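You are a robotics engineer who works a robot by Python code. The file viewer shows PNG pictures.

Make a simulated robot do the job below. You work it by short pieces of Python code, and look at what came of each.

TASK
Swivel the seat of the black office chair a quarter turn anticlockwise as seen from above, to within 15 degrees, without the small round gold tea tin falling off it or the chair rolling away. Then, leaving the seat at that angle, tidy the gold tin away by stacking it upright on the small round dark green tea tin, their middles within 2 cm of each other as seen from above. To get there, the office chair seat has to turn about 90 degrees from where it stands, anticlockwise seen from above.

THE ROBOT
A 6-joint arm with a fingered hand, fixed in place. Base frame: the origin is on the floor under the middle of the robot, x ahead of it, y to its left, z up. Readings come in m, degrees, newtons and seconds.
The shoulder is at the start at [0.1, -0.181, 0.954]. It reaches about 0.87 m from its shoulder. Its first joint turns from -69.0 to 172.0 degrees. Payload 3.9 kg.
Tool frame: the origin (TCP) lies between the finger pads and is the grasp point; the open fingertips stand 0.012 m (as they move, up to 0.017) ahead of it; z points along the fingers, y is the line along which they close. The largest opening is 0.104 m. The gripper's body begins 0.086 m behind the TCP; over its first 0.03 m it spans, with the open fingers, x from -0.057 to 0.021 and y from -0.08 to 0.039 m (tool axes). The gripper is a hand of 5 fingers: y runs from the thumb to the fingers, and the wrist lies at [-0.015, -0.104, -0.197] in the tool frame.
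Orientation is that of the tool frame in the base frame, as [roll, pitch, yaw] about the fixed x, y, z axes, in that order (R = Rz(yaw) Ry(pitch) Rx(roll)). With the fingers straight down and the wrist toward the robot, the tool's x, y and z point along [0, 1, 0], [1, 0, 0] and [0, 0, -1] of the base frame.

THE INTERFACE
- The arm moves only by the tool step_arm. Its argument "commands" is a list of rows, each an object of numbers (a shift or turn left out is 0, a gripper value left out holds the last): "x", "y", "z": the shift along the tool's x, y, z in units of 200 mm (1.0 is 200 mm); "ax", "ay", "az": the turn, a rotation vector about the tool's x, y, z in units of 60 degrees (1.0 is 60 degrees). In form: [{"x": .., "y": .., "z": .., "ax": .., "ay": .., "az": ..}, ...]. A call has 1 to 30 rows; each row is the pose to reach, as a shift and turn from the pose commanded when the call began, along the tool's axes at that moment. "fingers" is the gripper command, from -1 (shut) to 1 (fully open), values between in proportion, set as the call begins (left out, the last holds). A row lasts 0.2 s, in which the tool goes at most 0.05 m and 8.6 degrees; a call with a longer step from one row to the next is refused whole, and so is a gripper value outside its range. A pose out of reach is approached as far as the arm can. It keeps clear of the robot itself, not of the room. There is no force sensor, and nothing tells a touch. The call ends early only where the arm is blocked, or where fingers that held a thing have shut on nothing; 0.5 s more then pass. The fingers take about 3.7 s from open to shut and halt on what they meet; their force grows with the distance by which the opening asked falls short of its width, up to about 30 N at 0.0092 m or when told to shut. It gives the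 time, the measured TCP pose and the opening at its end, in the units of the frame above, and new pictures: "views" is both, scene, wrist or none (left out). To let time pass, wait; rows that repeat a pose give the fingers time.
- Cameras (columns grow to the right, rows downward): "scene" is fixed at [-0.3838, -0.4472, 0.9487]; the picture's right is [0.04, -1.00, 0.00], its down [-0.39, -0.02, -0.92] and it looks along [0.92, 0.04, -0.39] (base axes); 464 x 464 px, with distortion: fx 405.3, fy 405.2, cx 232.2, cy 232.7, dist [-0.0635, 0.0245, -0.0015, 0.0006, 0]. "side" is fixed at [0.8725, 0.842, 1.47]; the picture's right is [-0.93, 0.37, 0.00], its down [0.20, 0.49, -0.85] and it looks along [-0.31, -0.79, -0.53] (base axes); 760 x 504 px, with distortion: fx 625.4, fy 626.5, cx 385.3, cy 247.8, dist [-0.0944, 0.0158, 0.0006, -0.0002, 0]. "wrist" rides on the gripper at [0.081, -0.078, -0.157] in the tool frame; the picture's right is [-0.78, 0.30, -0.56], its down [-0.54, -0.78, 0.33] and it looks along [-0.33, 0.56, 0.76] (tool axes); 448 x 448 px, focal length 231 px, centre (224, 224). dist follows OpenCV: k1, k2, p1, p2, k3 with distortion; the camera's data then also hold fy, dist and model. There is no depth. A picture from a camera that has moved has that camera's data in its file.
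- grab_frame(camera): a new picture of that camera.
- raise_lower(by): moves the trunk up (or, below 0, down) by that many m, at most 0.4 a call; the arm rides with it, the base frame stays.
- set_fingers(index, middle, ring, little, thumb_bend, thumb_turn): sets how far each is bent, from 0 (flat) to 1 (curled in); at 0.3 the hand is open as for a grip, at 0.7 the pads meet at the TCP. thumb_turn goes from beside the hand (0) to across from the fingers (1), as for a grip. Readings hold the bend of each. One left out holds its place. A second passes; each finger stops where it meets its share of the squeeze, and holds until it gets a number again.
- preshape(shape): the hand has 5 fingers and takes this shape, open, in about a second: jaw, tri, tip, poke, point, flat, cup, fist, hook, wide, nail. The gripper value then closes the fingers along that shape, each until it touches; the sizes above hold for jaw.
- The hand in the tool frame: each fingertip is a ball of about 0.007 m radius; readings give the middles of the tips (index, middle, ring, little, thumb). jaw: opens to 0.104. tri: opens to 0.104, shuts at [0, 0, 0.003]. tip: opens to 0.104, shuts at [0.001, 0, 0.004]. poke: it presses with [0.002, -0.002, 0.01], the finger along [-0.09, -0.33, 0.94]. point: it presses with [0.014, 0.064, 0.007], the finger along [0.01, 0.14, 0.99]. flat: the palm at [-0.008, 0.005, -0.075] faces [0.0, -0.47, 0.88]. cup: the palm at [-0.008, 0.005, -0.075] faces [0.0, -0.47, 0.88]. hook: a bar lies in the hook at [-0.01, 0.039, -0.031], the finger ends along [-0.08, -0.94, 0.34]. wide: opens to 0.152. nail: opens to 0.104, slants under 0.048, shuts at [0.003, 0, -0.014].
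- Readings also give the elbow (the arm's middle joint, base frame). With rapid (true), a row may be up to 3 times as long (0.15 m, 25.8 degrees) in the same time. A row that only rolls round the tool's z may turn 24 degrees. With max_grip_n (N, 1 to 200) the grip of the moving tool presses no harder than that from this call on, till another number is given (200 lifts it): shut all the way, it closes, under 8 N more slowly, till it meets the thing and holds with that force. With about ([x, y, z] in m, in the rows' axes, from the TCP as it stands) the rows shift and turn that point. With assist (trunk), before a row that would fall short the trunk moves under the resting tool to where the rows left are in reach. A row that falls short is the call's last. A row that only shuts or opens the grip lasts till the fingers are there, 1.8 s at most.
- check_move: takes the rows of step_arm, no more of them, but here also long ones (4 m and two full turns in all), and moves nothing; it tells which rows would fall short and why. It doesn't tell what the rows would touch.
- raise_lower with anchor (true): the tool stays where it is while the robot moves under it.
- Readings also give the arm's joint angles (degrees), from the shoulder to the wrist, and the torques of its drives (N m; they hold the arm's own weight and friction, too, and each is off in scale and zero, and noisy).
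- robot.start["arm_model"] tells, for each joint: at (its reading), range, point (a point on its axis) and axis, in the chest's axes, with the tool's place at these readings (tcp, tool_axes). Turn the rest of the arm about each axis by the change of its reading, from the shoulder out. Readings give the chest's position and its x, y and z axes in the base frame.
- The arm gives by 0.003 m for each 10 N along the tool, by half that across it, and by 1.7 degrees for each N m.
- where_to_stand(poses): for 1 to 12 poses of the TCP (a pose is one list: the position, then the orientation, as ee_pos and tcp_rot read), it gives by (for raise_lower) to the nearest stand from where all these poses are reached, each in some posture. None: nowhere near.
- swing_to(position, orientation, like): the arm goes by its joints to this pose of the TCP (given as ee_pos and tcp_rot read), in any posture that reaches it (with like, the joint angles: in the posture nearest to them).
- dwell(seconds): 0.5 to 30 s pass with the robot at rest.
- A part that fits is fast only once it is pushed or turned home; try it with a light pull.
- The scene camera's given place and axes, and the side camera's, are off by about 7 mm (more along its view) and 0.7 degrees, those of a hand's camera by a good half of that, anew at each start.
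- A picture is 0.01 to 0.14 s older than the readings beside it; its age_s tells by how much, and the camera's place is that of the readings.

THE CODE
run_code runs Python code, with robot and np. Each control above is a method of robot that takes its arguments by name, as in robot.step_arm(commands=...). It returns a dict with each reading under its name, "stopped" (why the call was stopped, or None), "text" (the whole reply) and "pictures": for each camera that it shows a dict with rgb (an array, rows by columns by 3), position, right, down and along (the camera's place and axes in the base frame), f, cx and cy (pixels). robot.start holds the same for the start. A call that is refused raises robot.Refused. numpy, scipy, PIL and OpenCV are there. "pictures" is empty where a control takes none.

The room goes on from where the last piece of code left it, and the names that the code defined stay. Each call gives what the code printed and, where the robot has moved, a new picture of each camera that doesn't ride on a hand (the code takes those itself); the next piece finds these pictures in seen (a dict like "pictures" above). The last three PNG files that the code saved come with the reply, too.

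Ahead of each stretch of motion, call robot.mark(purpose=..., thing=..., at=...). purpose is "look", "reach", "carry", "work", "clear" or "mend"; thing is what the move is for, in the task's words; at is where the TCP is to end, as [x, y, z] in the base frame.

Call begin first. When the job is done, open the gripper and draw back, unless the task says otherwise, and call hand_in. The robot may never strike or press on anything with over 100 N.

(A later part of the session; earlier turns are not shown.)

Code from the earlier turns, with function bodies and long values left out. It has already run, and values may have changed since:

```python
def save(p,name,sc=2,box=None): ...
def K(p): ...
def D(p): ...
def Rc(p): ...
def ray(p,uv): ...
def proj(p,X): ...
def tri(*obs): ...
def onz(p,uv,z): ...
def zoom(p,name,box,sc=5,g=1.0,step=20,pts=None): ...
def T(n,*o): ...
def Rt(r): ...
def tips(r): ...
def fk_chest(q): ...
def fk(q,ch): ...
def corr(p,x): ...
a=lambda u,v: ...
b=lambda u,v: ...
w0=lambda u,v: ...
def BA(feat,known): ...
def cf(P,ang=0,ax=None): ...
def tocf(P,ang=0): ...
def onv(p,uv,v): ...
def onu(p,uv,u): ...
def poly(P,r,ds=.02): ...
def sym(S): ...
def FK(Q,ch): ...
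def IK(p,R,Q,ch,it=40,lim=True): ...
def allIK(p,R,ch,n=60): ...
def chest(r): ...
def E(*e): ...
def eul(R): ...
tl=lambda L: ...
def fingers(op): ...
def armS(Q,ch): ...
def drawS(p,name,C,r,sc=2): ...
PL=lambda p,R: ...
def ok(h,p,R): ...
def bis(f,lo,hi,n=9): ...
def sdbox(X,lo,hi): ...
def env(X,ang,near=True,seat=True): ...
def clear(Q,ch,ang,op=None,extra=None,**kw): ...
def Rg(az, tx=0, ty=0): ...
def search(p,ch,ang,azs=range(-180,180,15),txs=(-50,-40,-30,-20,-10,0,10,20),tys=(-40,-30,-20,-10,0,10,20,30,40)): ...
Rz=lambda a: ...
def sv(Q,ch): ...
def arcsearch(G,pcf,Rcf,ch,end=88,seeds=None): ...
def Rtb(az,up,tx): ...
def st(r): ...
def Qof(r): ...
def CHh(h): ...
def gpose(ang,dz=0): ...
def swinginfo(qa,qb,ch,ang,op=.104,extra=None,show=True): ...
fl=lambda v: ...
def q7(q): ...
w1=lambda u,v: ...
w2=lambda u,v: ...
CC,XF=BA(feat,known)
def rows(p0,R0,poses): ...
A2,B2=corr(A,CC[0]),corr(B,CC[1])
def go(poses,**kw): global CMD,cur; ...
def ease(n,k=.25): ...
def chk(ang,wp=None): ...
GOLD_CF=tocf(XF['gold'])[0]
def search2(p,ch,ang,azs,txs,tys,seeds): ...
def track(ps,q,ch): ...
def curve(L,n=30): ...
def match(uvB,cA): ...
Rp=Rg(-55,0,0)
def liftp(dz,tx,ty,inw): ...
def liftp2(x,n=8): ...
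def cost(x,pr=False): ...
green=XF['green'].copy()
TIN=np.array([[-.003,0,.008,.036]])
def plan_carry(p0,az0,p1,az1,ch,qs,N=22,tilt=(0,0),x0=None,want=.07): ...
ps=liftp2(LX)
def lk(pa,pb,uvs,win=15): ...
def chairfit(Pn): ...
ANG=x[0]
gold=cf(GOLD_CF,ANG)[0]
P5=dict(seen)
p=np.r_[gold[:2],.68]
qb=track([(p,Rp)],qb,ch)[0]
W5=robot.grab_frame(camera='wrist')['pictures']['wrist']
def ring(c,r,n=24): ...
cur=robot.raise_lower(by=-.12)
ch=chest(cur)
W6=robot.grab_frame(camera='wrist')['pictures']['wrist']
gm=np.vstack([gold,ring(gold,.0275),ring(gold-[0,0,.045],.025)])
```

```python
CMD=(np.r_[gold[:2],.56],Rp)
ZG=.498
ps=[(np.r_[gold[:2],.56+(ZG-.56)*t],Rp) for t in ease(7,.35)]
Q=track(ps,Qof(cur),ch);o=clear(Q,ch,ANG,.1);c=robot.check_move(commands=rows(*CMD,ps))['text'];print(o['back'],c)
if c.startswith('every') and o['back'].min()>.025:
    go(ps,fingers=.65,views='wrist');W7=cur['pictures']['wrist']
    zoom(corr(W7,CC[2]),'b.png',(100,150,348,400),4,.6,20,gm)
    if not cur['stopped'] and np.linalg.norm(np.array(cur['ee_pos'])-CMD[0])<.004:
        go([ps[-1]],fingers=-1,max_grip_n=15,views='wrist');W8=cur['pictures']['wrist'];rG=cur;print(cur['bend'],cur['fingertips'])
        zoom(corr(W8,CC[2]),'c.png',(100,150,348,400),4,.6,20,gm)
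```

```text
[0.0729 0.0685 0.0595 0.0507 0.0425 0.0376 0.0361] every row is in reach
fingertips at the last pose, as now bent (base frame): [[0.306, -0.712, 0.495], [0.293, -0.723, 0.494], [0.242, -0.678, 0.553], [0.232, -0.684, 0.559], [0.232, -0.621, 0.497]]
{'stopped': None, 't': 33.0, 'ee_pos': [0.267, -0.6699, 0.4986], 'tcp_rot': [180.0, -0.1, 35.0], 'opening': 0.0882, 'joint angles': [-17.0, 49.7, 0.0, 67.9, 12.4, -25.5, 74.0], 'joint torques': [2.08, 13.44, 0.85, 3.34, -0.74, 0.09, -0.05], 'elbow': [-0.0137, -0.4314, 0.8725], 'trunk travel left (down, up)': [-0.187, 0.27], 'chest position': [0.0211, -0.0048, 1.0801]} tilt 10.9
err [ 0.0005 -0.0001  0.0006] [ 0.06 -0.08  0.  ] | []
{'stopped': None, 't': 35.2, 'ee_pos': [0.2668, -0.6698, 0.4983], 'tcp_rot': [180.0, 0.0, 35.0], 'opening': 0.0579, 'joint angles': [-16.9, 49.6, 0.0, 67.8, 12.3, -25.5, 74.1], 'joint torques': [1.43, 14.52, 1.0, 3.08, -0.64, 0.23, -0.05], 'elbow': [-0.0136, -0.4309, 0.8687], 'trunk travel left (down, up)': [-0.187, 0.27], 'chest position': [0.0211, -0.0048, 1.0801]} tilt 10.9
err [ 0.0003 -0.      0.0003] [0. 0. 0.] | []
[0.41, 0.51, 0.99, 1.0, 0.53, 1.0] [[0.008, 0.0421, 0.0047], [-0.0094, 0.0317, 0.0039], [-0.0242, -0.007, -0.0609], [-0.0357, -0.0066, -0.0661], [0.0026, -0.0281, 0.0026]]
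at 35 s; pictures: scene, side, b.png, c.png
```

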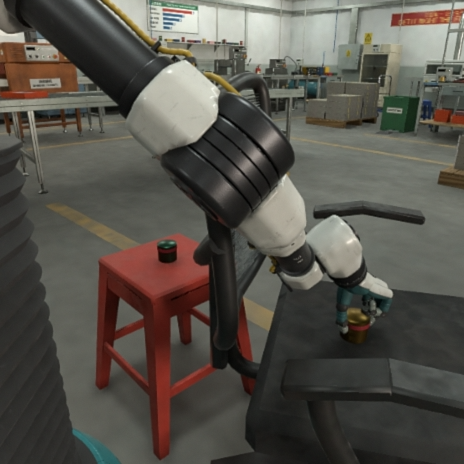

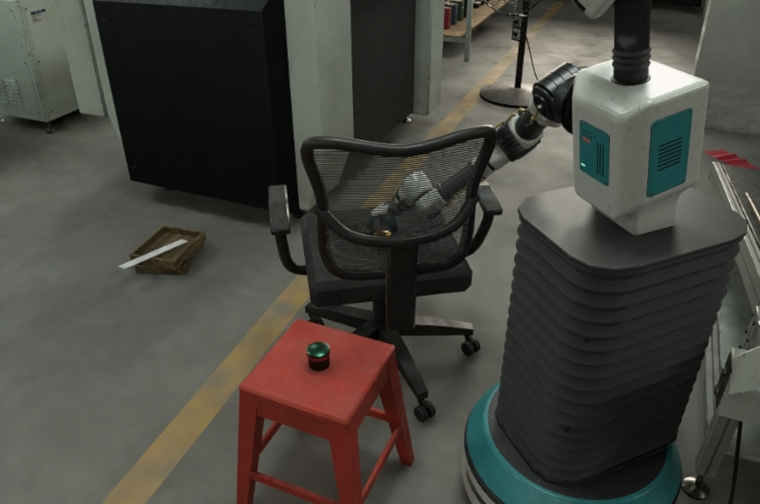

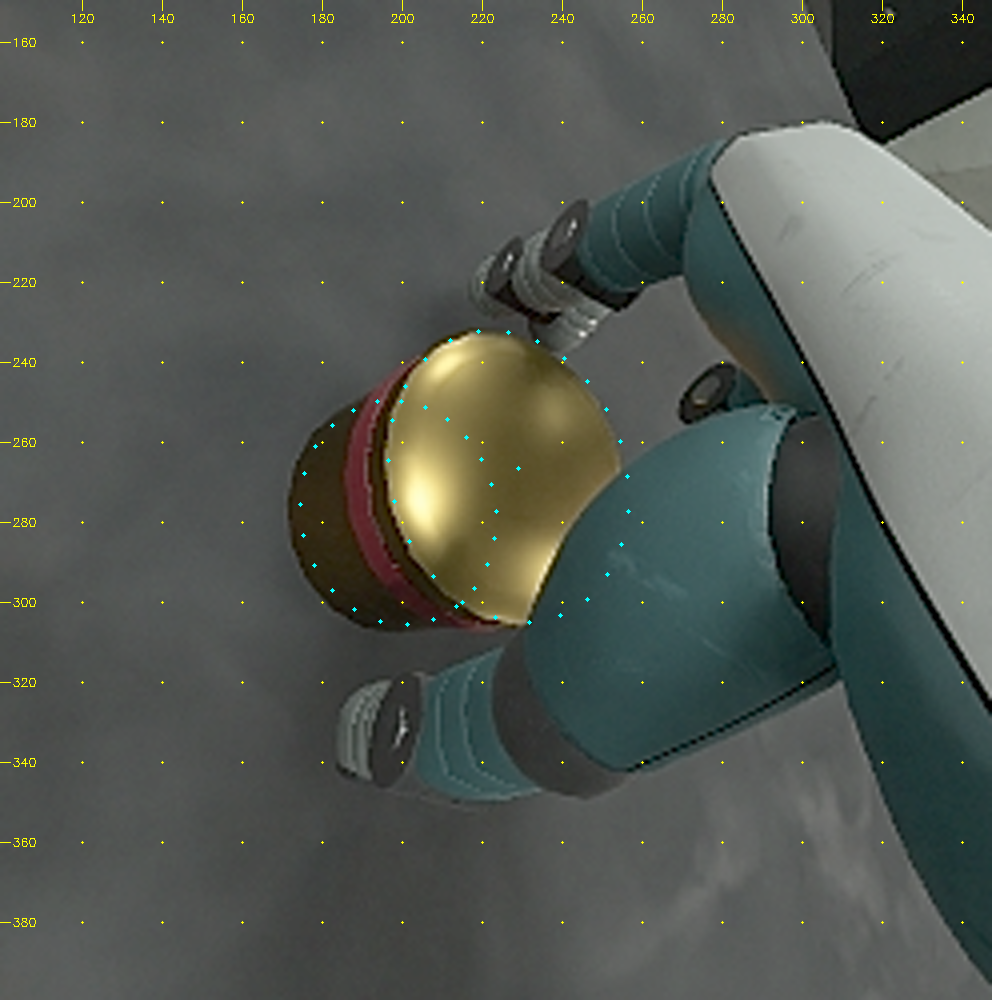

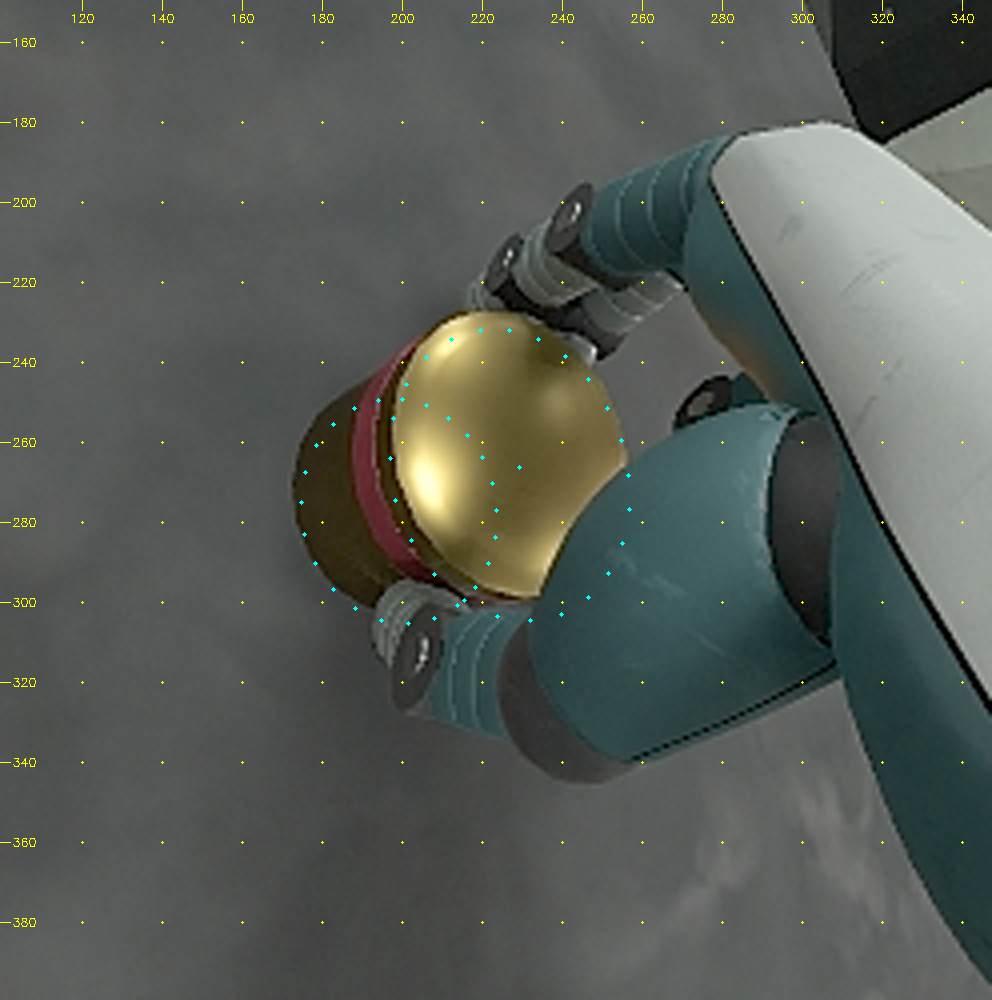

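```python
robot.mark(purpose='carry',thing='small round gold tea tin',at=fl(np.r_[green[:2],.536]))
ps=[(np.r_[gold[:2],ZG+.04*t],Rp) for t in ease(5,.4)]
go(ps,views='wrist');W9=cur['pictures']['wrist'];print(cur['bend'],cur['fingertips'])
zoom(corr(W9,CC[2]),'c.png',(100,150,348,400),4,.6,20,gm+[0,0,.04])
a_=robot.grab_frame(camera='scene')['pictures']['scene'];A9=a_;r9=cur
zoom(corr(a_,CC[0]),'a.png',(315,255,405,345),10,.6,10,np.vstack([gm+[0,0,.04],tips(cur)]))
```

```text
{'stopped': None, 't': 37.1, 'ee_pos': [0.2661, -0.6698, 0.5384], 'tcp_rot': [180.0, 0.0, 35.0], 'opening': 0.0569, 'joint angles': [-28.7, 59.2, 0.0, 77.2, 10.8, -26.8, 89.1], 'joint torques': [0.96, 13.73, 0.92, 2.85, -0.63, 0.13, -0.01], 'elbow': [-0.025, -0.4637, 0.9231], 'trunk travel left (down, up)': [-0.187, 0.27], 'chest position': [0.0211, -0.005, 1.0801]} tilt 10.9
err [-0.0004 -0.      0.0004] [0. 0. 0.] | []
[0.42, 0.5, 1.0, 1.0, 0.54, 1.0] [[0.0081, 0.0408, 0.0064], [-0.0094, 0.0317, 0.0039], [-0.0249, -0.004, -0.0644], [-0.0369, -0.006, -0.0704], [0.001, -0.0273, 0.0028]]
at 37 s; pictures: scene, side, c.png, a.png
```

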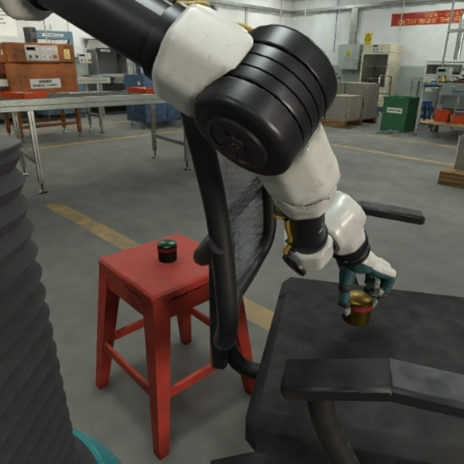

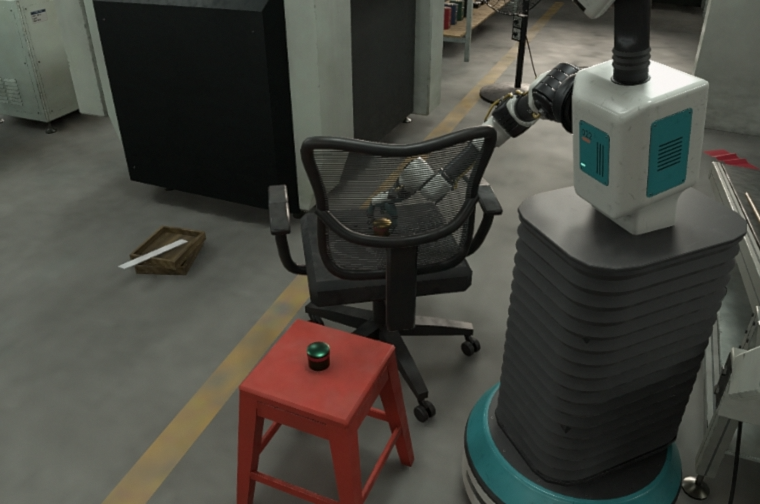

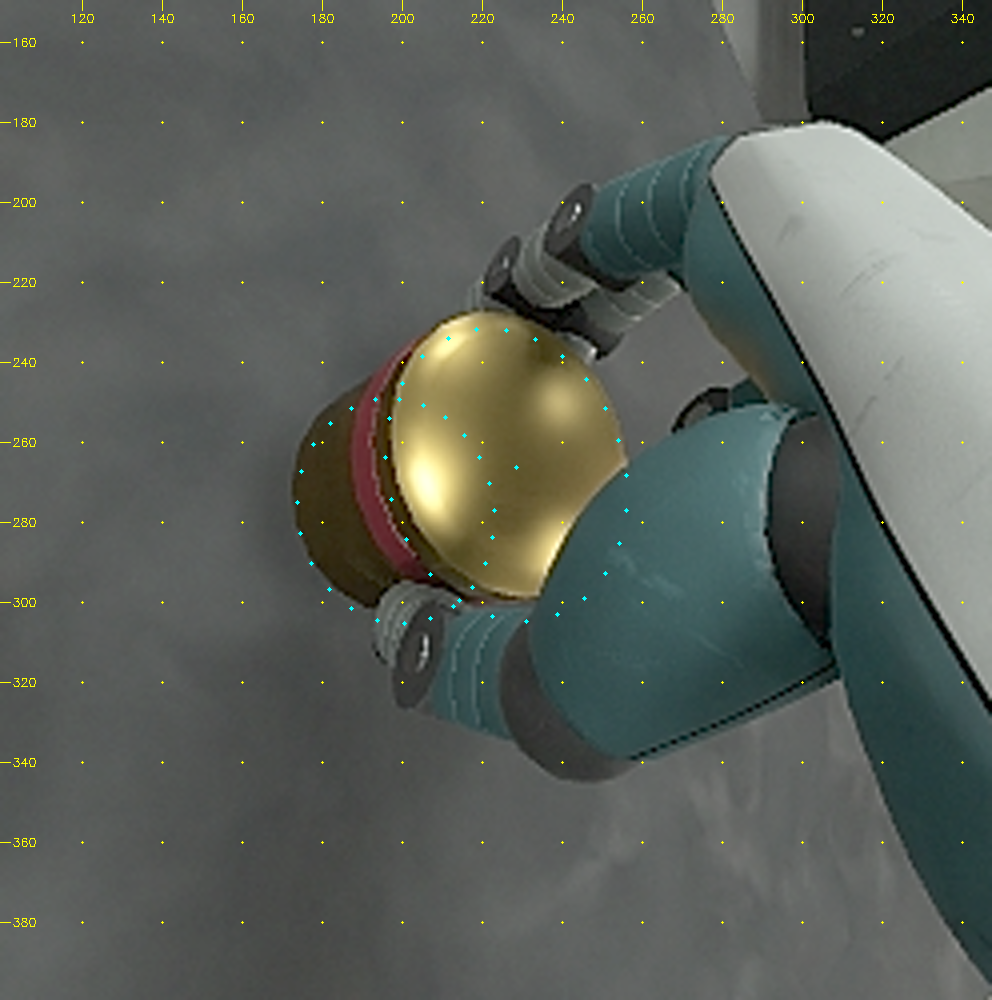

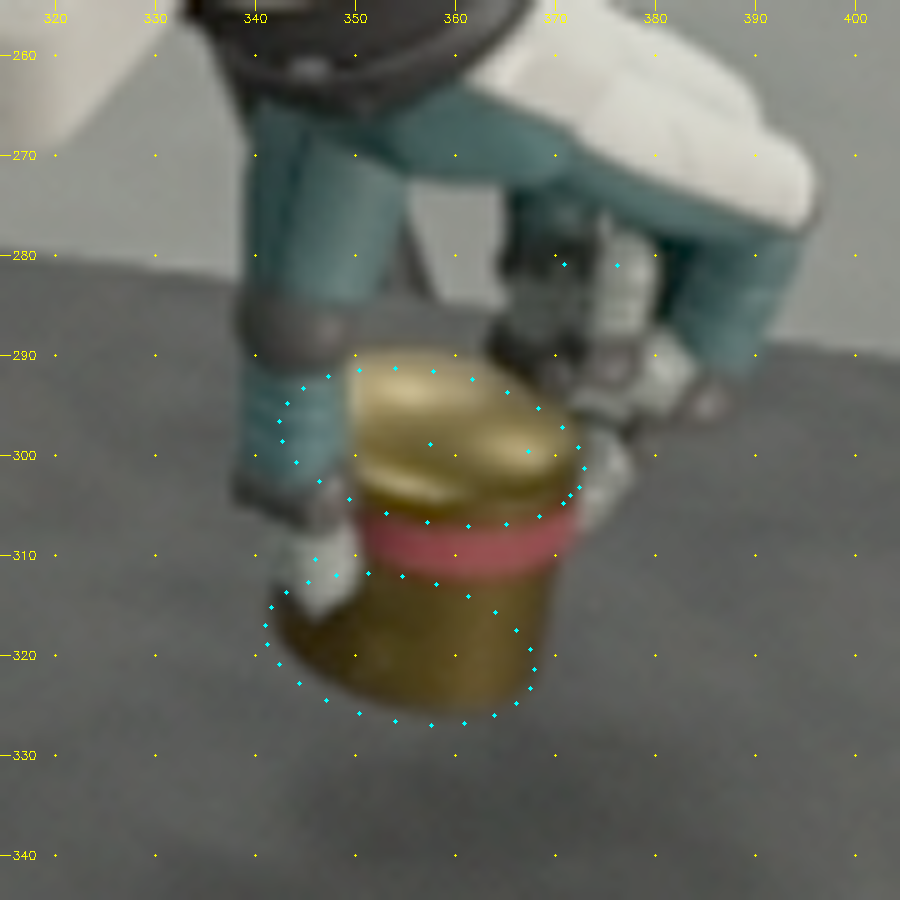

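```python
okk=True
for h in np.linspace(.1,.29,5):
    Q=track([(np.r_[gold[:2],.538+h-.1],Rp)],Qof(cur),CHh(h));o=clear(Q,CHh(h),ANG);print(h,Q.round(0),sv(Q,CHh(h)),o['back']);okk&=o['back'][0]>.04
if okk:
    cur=robot.raise_lower(by=.19);st(cur);print(cur['text'].split('chest axes')[-1]);ch=chest(cur)
    print(robot.check_move(commands=[{'z':0}])['text'],tips(cur))
    CMD=(np.r_[gold[:2],.728],Rp)
    pf,xk=plan_carry(CMD[0],-55,np.r_[green[:2],.79],5,ch,Qof(cur),want=.075)
    Pp,Rr,Y=pf(ease(28,.2));ps=list(zip(Pp,Rr));print(np.linalg.norm(np.diff(Pp,axis=0),axis=1).max())
    print(robot.check_move(commands=rows(*CMD,ps))['text'])
```

```text
0.1 [[-27.  58.  76.  13. -26.  86.]] [0.0462] [0.0607]
0.1475 [[-24.  55.  74.  16. -29.  78.]] [0.0522] [0.0629]
0.195 [[-23.  53.  72.  17. -31.  73.]] [0.0559] [0.0623]
0.2425 [[-22.  52.  71.  18. -32.  70.]] [0.0583] [0.0701]
0.29 [[-21.  52.  71.  19. -33.  68.]] [0.0598] [0.0833]
{'stopped': None, 't': 40.0, 'ee_pos': [0.2657, -0.6696, 0.7272], 'tcp_rot': [-179.8, -0.1, 35.0], 'opening': 0.0563, 'joint angles': [-22.6, 52.0, 0.0, 71.6, 17.5, -32.7, 69.6], 'joint torques': [2.99, 15.52, 1.0, 4.12, -0.83, 0.2, 0.0], 'elbow': [-0.0416, -0.4397, 1.0747], 'trunk travel left (down, up)': [-0.377, 0.08], 'chest position': [-0.0262, -0.007, 1.2733]} tilt 1.0
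: [[0.9998, 0.0001, -0.0178], [0.0, 1.0, 0.0046], [0.0178, -0.0046, 0.9998]]
every row is in reach
fingertips at the last pose, as now bent (base frame): [[0.297, -0.699, 0.722], [0.278, -0.701, 0.724], [0.244, -0.681, 0.794], [0.233, -0.686, 0.798], [0.251, -0.646, 0.725]] [[ 0.2957 -0.6984  0.7207]
 [ 0.2778 -0.7002  0.7235]
 [ 0.243  -0.6819  0.793 ]
 [ 0.2321 -0.6861  0.7976]
 [ 0.2509 -0.6467  0.7245]]
[[ 267 -670  728  -55  -21   51   71   18  -33   68   84  255   61]
 [ 302 -666  757  -53  -17   53   74   21  -39   64   88  232   65]
 [ 337 -662  786  -52  -13   54   76   24  -44   59   92  215   68]
 [ 370 -656  816  -50   -7   54   77   26  -49   54   88  208   69]
 [ 401 -650  847  -47    0   54   78   28  -54   48   92  211   69]
 [ 428 -642  879  -45    6   53   79   29  -59   43   88  223   69]
 [ 453 -632  912  -42   12   52   79   30  -64   37   83  243   69]
 [ 476 -619  943  -39   19   51   79   30  -69   32   79  266   70]
 [ 498 -603  972  -35   25   48   79   29  -74   27   74  290   72]
 [ 521 -584  998  -32   32   45   78   27  -78   22   75  313   76]
 [ 543 -562 1018  -29   38   41   77   24  -81   17   75  335   80]
 [ 565 -537 1031  -26   43   36   75   21  -83   13   74  352   84]
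 [ 584 -510 1037  -22   46   32   73   19  -84   10   75  365   87]
 [ 601 -482 1033  -19   47   29   72   17  -84    8   75  372   91]
 [ 613 -453 1019  -16   47   25   72   15  -83    6   74  373   94]
 [ 622 -423  998  -13   46   22   72   14  -81    4   75  369   98]
 [ 626 -394  971   -9   44   19   72   13  -78    3   82  363  103]
 [ 627 -364  939   -6   41   15   72   12  -75    1   91  358  107]
 [ 623 -335  904   -3   38   12   72   11  -72   -1   91  355  111]
 [ 617 -306  867   -1   34    9   71    9  -68   -3   93  355  114]
 [ 609 -277  829    2   31    6   70    8  -63   -5   99  360  115]
 [ 599 -248  790    5   29    3   67    7  -58   -7  106  370  112]]
0.04351907656946465
every row is in reach
fingertips at the last pose, as now bent (base frame): [[0.639, -0.236, 0.784], [0.632, -0.253, 0.786], [0.597, -0.273, 0.856], [0.596, -0.285, 0.86], [0.571, -0.249, 0.787]]
at 40 s; pictures: scene, side
```

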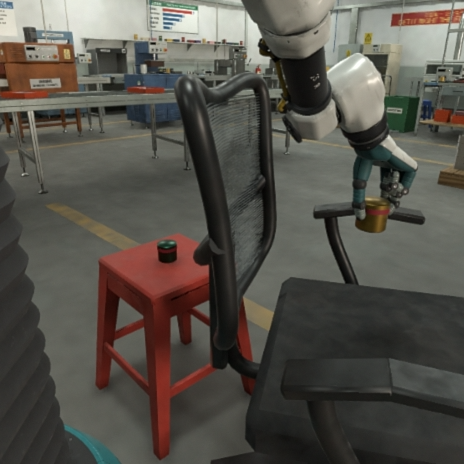

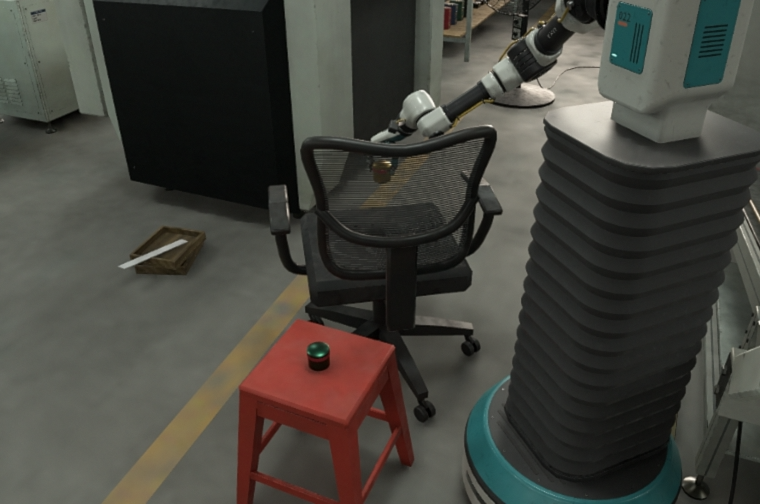

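```python
HD=[(0,.065,.9665,20.35),(.1,.0222,1.0795,11.0),(.22,-.0133,1.203,3.5),(.29,-.0252,1.2733,1.1)]
for z in(.83,.85,.87):print(z,np.array([onz(B2,u,z)[:2] for u in [(518,208),(526,197),(566,255),(590,267),(615,268),(735,240),(746,228)]]).tolist().__repr__()[:0],np.array([onz(B2,u,z)[:2] for u in [(518,208),(526,197),(566,255),(590,267),(615,268),(735,240),(746,228)]]).T,onz(A2,(22,140),z))
for h in(.07,.09,.11):
  for az in(5,12,18,24):
    o=[]
    for z in(.59,.536):
        Q=track([(np.r_[green[:2],z],Rg(az))],[30,5,70,10,-55,-10],CHh(h));o+=[Q[0].round(0),FK(Q,CHh(h))[2][0,2].round(3),clear(Q,CHh(h),ANG)['back']]
    print(h,az,*o)
```

```text
0.83  [[ 0.1508  0.105   0.1679  0.1507  0.1083 -0.1973 -0.2617]
 [-0.1633 -0.2019  0.0368  0.0892  0.1101  0.1226  0.095 ]] [ 0.3    -0.0684  0.83  ]
0.85  [[ 0.1731  0.1288  0.1898  0.1731  0.132  -0.1641 -0.2265]
 [-0.132  -0.1694  0.0619  0.1127  0.133   0.145   0.1183]] [ 0.1858 -0.1333  0.85  ]
0.87  [[ 0.1955  0.1526  0.2116  0.1955  0.1557 -0.1309 -0.1913]
 [-0.1007 -0.1368  0.087   0.1362  0.1558  0.1675  0.1416]] [ 0.0716 -0.1981  0.87  ]
0.07 5 [ 31.   5.  89.   8. -70.  -5.] [ 0.196 -0.207  0.733] [0.0931] [ 30.   4.  80.   8. -60.  -7.] [ 0.192 -0.205  0.731] [0.0949]
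0.07 12 [ 31.   7.  89.  14. -71. -12.] [ 0.199 -0.219  0.735] [0.0836] [ 31.   6.  80.  15. -61. -15.] [ 0.196 -0.215  0.733] [0.0863]
0.07 18 [ 32.   8.  88.  20. -72. -18.] [ 0.203 -0.228  0.738] [0.0766] [ 31.   7.  79.  20. -63. -22.] [ 0.2   -0.223  0.736] [0.0795]
0.07 24 [ 33.  10.  87.  25. -73. -24.] [ 0.207 -0.237  0.741] [0.0711] [ 33.   9.  78.  25. -65. -28.] [ 0.205 -0.231  0.739] [0.0728]
0.09 5 [ 30.   4.  84.   8. -65.  -6.] [ 0.193 -0.206  0.757] [0.1033] [ 30.   4.  74.   8. -55.  -7.] [ 0.194 -0.203  0.757] [0.0979]
0.09 12 [ 31.   6.  83.  14. -66. -14.] [ 0.197 -0.216  0.76 ] [0.0956] [ 31.   5.  74.  15. -57. -16.] [ 0.197 -0.212  0.76 ] [0.0874]
0.09 18 [ 31.   8.  83.  20. -68. -20.] [ 0.2   -0.225  0.763] [0.0902] [ 32.   7.  73.  20. -58. -24.] [ 0.202 -0.22   0.763] [0.0793]
0.09 24 [ 32.   9.  82.  25. -69. -27.] [ 0.205 -0.233  0.766] [0.0861] [ 33.   8.  72.  26. -60. -31.] [ 0.208 -0.228  0.767] [0.0724]
0.11 5 [ 29.   4.  78.   8. -61.  -7.] [ 0.192 -0.204  0.782] [0.1194] [ 30.   3.  67.   8. -50.  -8.] [ 0.197 -0.201  0.784] [0.0977]
0.11 12 [ 30.   6.  78.  14. -62. -15.] [ 0.196 -0.214  0.785] [0.1106] [ 31.   5.  66.  15. -52. -18.] [ 0.201 -0.21   0.787] [0.0872]
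0.11 18 [ 31.   7.  77.  20. -63. -22.] [ 0.2   -0.222  0.788] [0.1014] [ 32.   6.  65.  21. -54. -26.] [ 0.207 -0.218  0.791] [0.079]
0.11 24 [ 32.   8.  76.  25. -65. -29.] [ 0.206 -0.23   0.792] [0.0924] [ 34.   8.  64.  27. -56. -34.] [ 0.213 -0.225  0.795] [0.0721]
at 40 s; pictures: none, as the robot has not moved
```

```python
AZ=22;Rq=Rg(AZ);off=np.array([.002,.005,0]);tgt=green-Rq@off
pf,xk=plan_carry(CMD[0],-55,np.r_[tgt[:2],.79],AZ,ch,Qof(cur),x0=xk,want=.075)
Pp,Rr,Y=pf(ease(30,.2));ps=list(zip(Pp,Rr))
Q=track(ps,Qof(cur),ch);o=clear(Q,ch,ANG,.055,TIN);c=robot.check_move(commands=rows(*CMD,ps))['text'];print(c,o['back'].min())
if c.startswith('every') and o['back'].min()>.06:
    robot.mark(purpose='carry',thing='small round gold tea tin',at=fl(np.r_[tgt[:2],.536]))
    go(ps,views='wrist');W10=cur['pictures']['wrist'];r10=cur;print(cur['fingertips'])
    zoom(corr(W10,CC[2]),'c.png',(80,150,328,400),4,.6,20,np.vstack([green,ring(green,.0275)]))
```

```text
[[ 267 -670  728  -55  -21   51   71   18  -33   68   84  255   61]
 [ 302 -668  755  -53  -17   53   73   22  -38   63   89  231   65]
 [ 337 -666  783  -51  -12   54   74   25  -43   56   95  213   67]
 [ 371 -663  811  -48   -5   54   75   28  -47   50   92  203   68]
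 [ 402 -659  840  -46    2   53   74   29  -52   43   90  203   69]
 [ 431 -653  870  -43    9   52   74   30  -56   37   81  213   69]
 [ 458 -644  900  -39   15   51   73   31  -61   30   77  229   70]
 [ 483 -633  929  -36   22   49   73   31  -65   24   75  250   70]
 [ 508 -618  956  -32   29   47   71   30  -69   18   75  271   72]
 [ 533 -600  979  -28   36   43   69   28  -73   13   83  292   73]
 [ 558 -578  998  -24   42   40   67   26  -75    8   78  312   74]
 [ 582 -553 1010  -20   47   36   64   24  -77    4   75  329   74]
 [ 603 -526 1016  -16   50   32   62   22  -77    0   75  342   75]
 [ 619 -497 1013  -12   52   29   61   22  -77   -3   75  349   75]
 [ 630 -467 1001   -7   52   26   61   22  -77   -6   74  352   77]
 [ 637 -437  982   -3   50   24   62   22  -76   -9   76  350   81]
 [ 639 -406  958    2   47   21   63   22  -75  -11   82  348   85]
 [ 636 -375  929    6   44   18   65   23  -73  -14   94  345   89]
 [ 629 -344  897   10   41   16   66   23  -71  -17   89  344   94]
 [ 620 -313  862   14   37   13   67   23  -69  -20   88  347   98]
 [ 608 -282  827   18   34   10   67   23  -66  -24   80  354   99]
 [ 595 -252  790   22   31    7   65   23  -62  -28   79  366   98]]
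every row is in reach
fingertips at the last pose, as now bent (base frame): [[0.63, -0.229, 0.784], [0.628, -0.247, 0.786], [0.601, -0.276, 0.856], [0.604, -0.288, 0.86], [0.569, -0.261, 0.787]] 0.07420786735155221
{'stopped': None, 't': 46.5, 'ee_pos': [0.5931, -0.2509, 0.79], 'tcp_rot': [-179.9, -0.3, 112.0], 'opening': 0.0567, 'joint angles': [30.0, 7.5, 0.0, 67.7, 23.1, -63.7, -27.8], 'joint torques': [16.52, 2.06, 1.04, 9.17, -0.36, 0.72, 0.0], 'elbow': [0.2004, -0.225, 1.0021], 'trunk travel left (down, up)': [-0.377, 0.08], 'chest position': [-0.0231, -0.0036, 1.273]} tilt 1.1
err [-0.0021  0.0008  0.    ] [0.24 0.21 0.  ] | []
[[0.0081, 0.0408, 0.0064], [-0.0076, 0.032, 0.0036], [-0.0255, -0.0032, -0.0658], [-0.0369, -0.006, -0.0704], [0.001, -0.0273, 0.0028]]
at 46 s; pictures: scene, side, c.png
```

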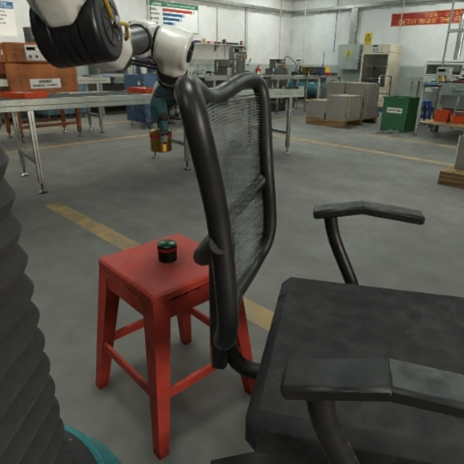

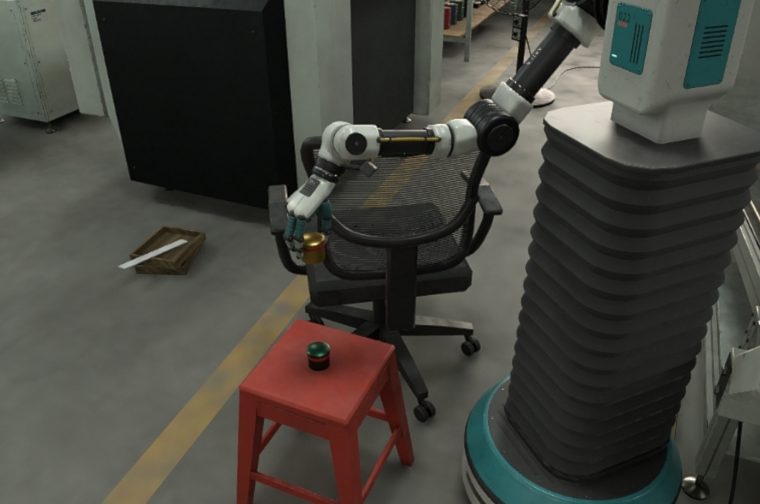

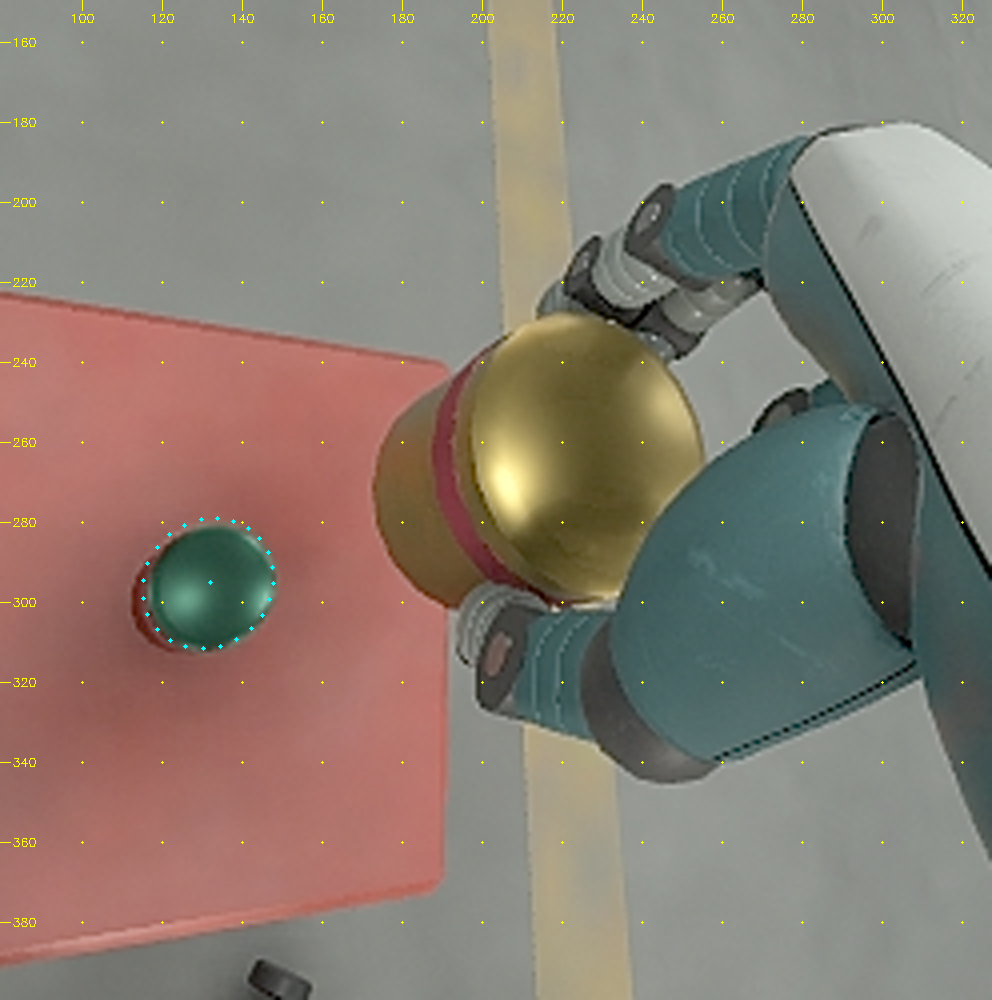

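```python
P10=dict(seen);okk=True
for h in np.linspace(.29,.09,6):
    Q=track([(np.r_[tgt[:2],.79+h-.29],Rq)],Qof(cur),CHh(h));o=clear(Q,CHh(h),ANG);print(h,Q.round(0),o['back']);okk&=o['back'][0]>.05
if okk:
    cur=robot.raise_lower(by=-.2);st(cur);print(cur['text'].split('chest axes')[-1]);ch=chest(cur)
    c=robot.check_move(commands=[{'z':0}]);print(np.array(c['fingertips at the last pose, as now bent (base frame)'])-tips(cur))
    W11=robot.grab_frame(camera='wrist')['pictures']['wrist'];A11=robot.grab_frame(camera='scene')['pictures']['scene'];B11=robot.grab_frame(camera='side')['pictures']['side']
    def model():
        p=np.array(cur['ee_pos']);R=Rt(cur)
        return np.vstack([ring(green,.027,16),ring(green-[0,0,.048],.025,16),ring((.002,.005,-.014),.0275,16)@R.T+p,ring((.002,.005,.031),.025,16)@R.T+p])
    zoom(corr(W11,CC[2]),'c.png',(120,190,290,350),6,.6,10,model())
    zoom(corr(A11,CC[0]),'a.png',(135,190,200,272),13,.6,10,model())
    zoom(corr(B11,CC[1]),'b.png',(285,298,350,378),13,.6,10,model())
```

```text
0.29 [[ 31.   8.  66.  23. -63. -29.]] [0.0785]
0.25 [[ 31.   8.  68.  23. -63. -28.]] [0.0678]
0.21 [[ 31.   8.  71.  23. -64. -27.]] [0.0685]
0.16999999999999998 [[ 31.   8.  74.  23. -66. -26.]] [0.0816]
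0.13 [[ 31.   9.  78.  23. -67. -25.]] [0.0881]
0.09 [[ 31.   9.  83.  24. -69. -24.]] [0.0832]
{'stopped': None, 't': 49.6, 'ee_pos': [0.5947, -0.2511, 0.5916], 'tcp_rot': [179.8, -0.1, 112.0], 'opening': 0.0567, 'joint angles': [30.7, 9.2, 0.0, 85.0, 23.4, -69.5, -23.7], 'joint torques': [14.24, 2.68, 1.08, 9.07, -0.35, 0.74, -0.08], 'elbow': [0.201, -0.2333, 0.7626], 'trunk travel left (down, up)': [-0.177, 0.28], 'chest position': [0.0267, -0.002, 1.0685]} tilt 11.9
: [[0.9787, 0.0005, -0.2054], [0.0, 1.0, 0.0023], [0.2054, -0.0023, 0.9787]]
[[ 0.0005 -0.0007 -0.0014]
 [ 0.0008 -0.0009 -0.0021]
 [-0.0001  0.0001 -0.0013]
 [ 0.0012 -0.0002 -0.0019]
 [-0.     -0.0006 -0.0017]]
at 50 s; pictures: scene, side, c.png, a.png, b.png
```

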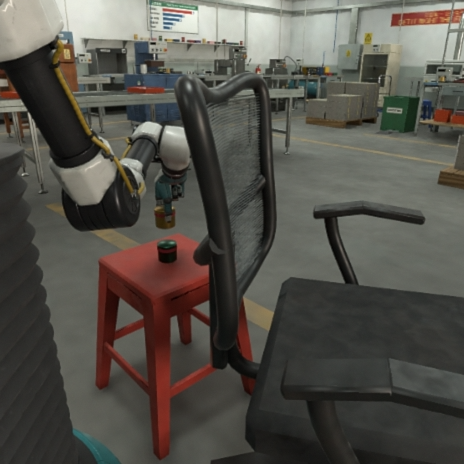

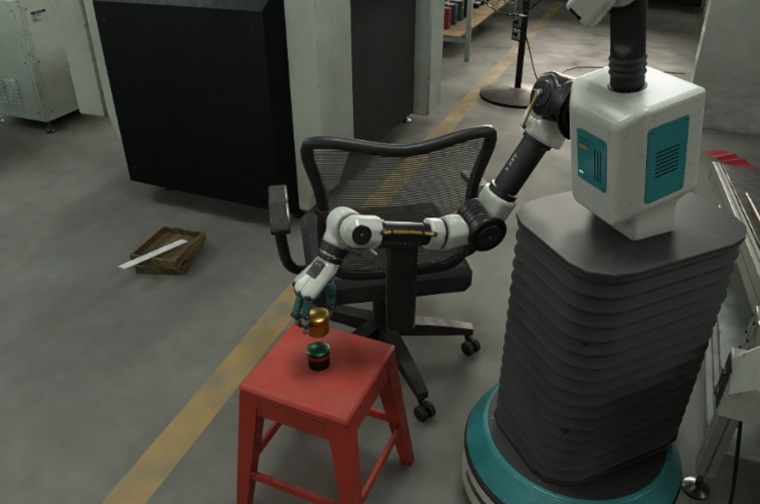

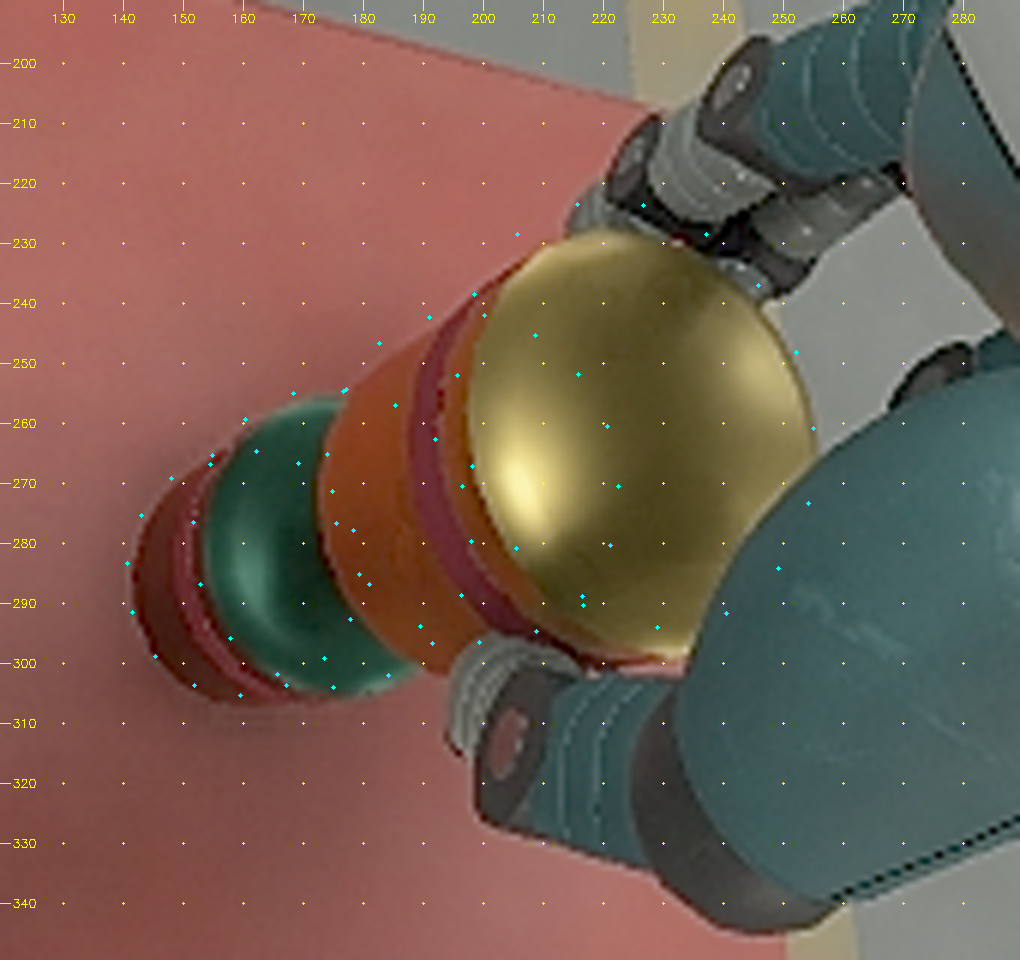

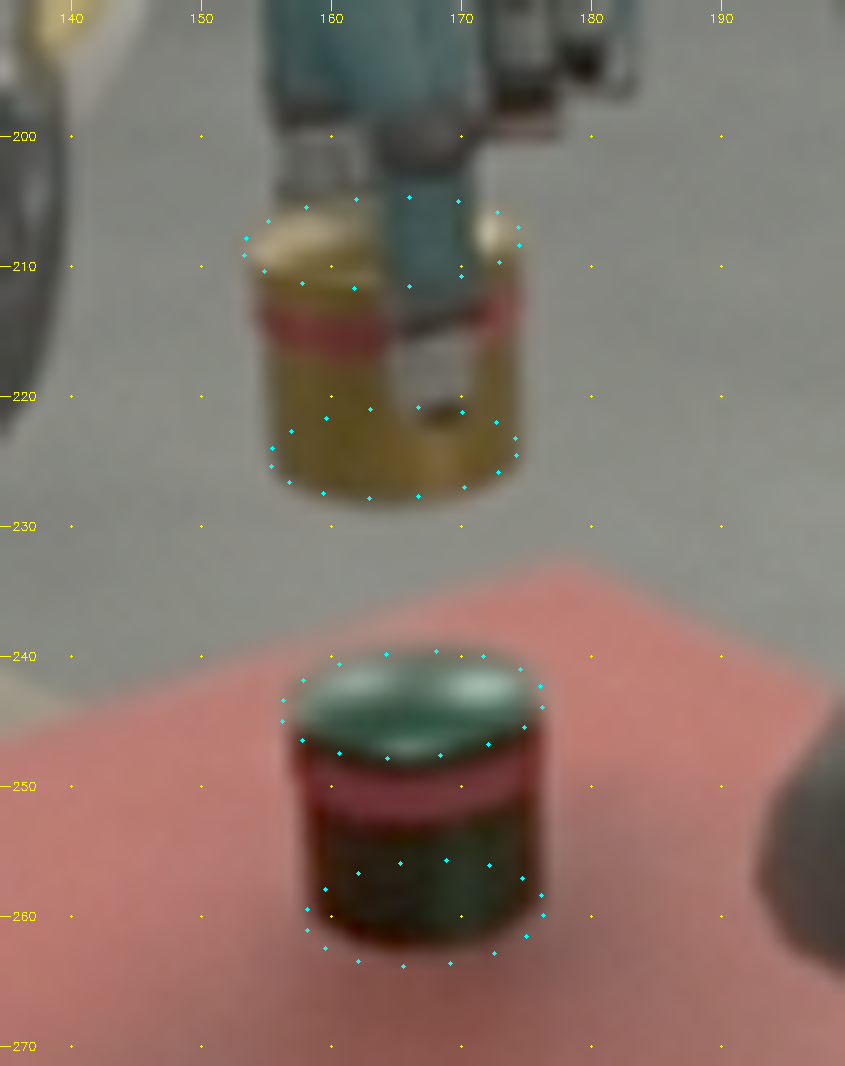

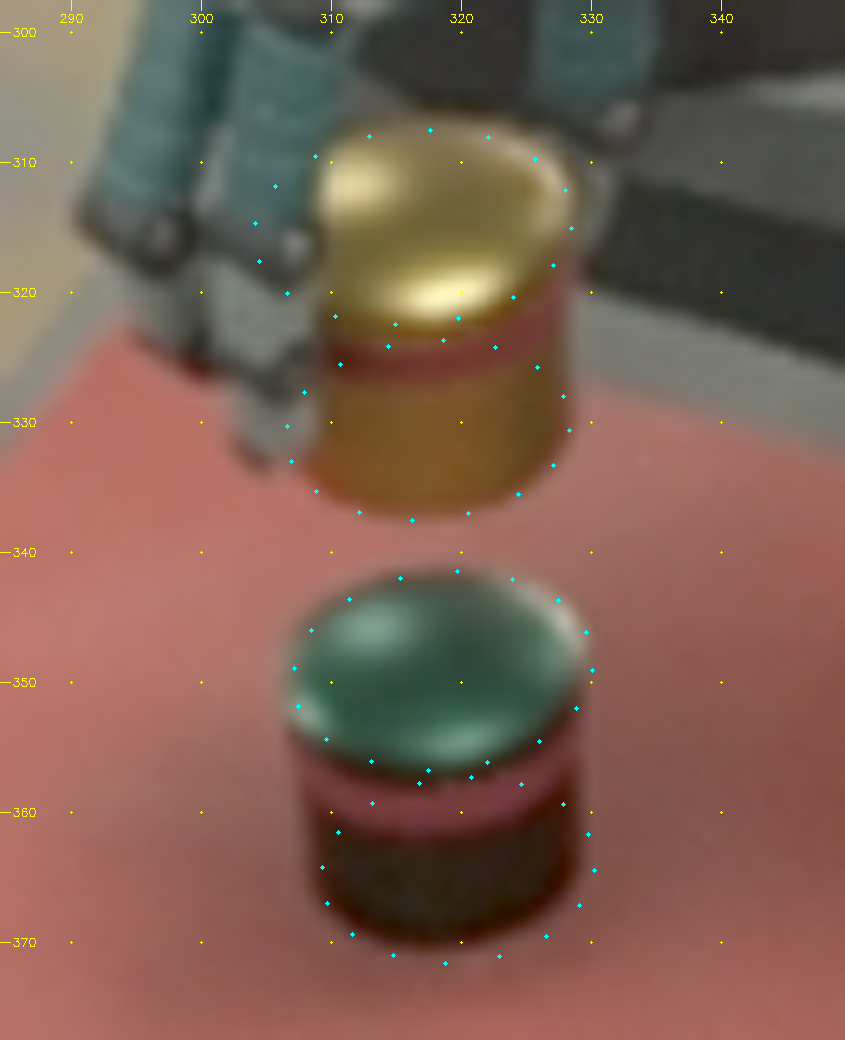

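```python
CMD=(np.r_[tgt[:2],.59],Rq)
t2=green-Rq@np.array([.001,.003,0]);pe=np.r_[t2[:2],.5345];p0_=CMD[0].copy()
ps=[(np.r_[p0_[:2]+(pe[:2]-p0_[:2])*min(1,t*1.5),p0_[2]+(pe[2]-p0_[2])*t],Rq) for t in(.1,.3,.5,.68,.8,.89,.95,1)]
c=robot.check_move(commands=rows(*CMD,ps))['text'];print(c)
def look():
    W=robot.grab_frame(camera='wrist')['pictures']['wrist'];a_=robot.grab_frame(camera='scene')['pictures']['scene'];b_=robot.grab_frame(camera='side')['pictures']['side']
    zoom(corr(W,CC[2]),'c.png',(120,190,290,350),6,.6,10)
    zoom(corr(a_,CC[0]),'a.png',(135,200,200,272),13,.6,10)
    zoom(corr(b_,CC[1]),'b.png',(285,308,350,378),13,.6,10);return W,a_,b_
if c.startswith('every'):
    robot.mark(purpose='carry',thing='small round gold tea tin',at=fl(pe))
    go(ps);print(cur['fingertips']);L12=look()
```

```text
every row is in reach
fingertips at the last pose, as now bent (base frame): [[0.632, -0.227, 0.528], [0.629, -0.245, 0.53], [0.602, -0.275, 0.6], [0.605, -0.287, 0.604], [0.57, -0.26, 0.531]]
{'stopped': 'stopped in row 8: the held thing left the tool; the commanded pose is now the measured one', 't': 51.8, 'ee_pos': [0.5968, -0.2505, 0.538], 'tcp_rot': [179.8, -0.2, 112.0], 'opening': 0.0393, 'joint angles': [31.1, 8.0, 0.0, 74.3, 24.1, -60.2, -28.0], 'joint torques': [13.71, 2.66, 1.01, 8.86, -0.36, 0.63, -0.11], 'elbow': [0.2018, -0.2293, 0.7612], 'trunk travel left (down, up)': [-0.177, 0.28], 'chest position': [0.0269, -0.002, 1.0684]} tilt 11.9
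err [ 0.0001 -0.0005  0.0035] [ 0.26 -0.11 -0.  ] | ['stopped in row 8: the held thing left the tool; the commanded pose is now the measured one']
[[0.0082, 0.041, 0.0048], [-0.0089, 0.0155, 0.0018], [-0.0245, -0.0073, -0.0619], [-0.0359, -0.0067, -0.0671], [0.0006, -0.0113, 0.0]]
at 53 s; pictures: scene, side, c.png, a.png, b.png
```

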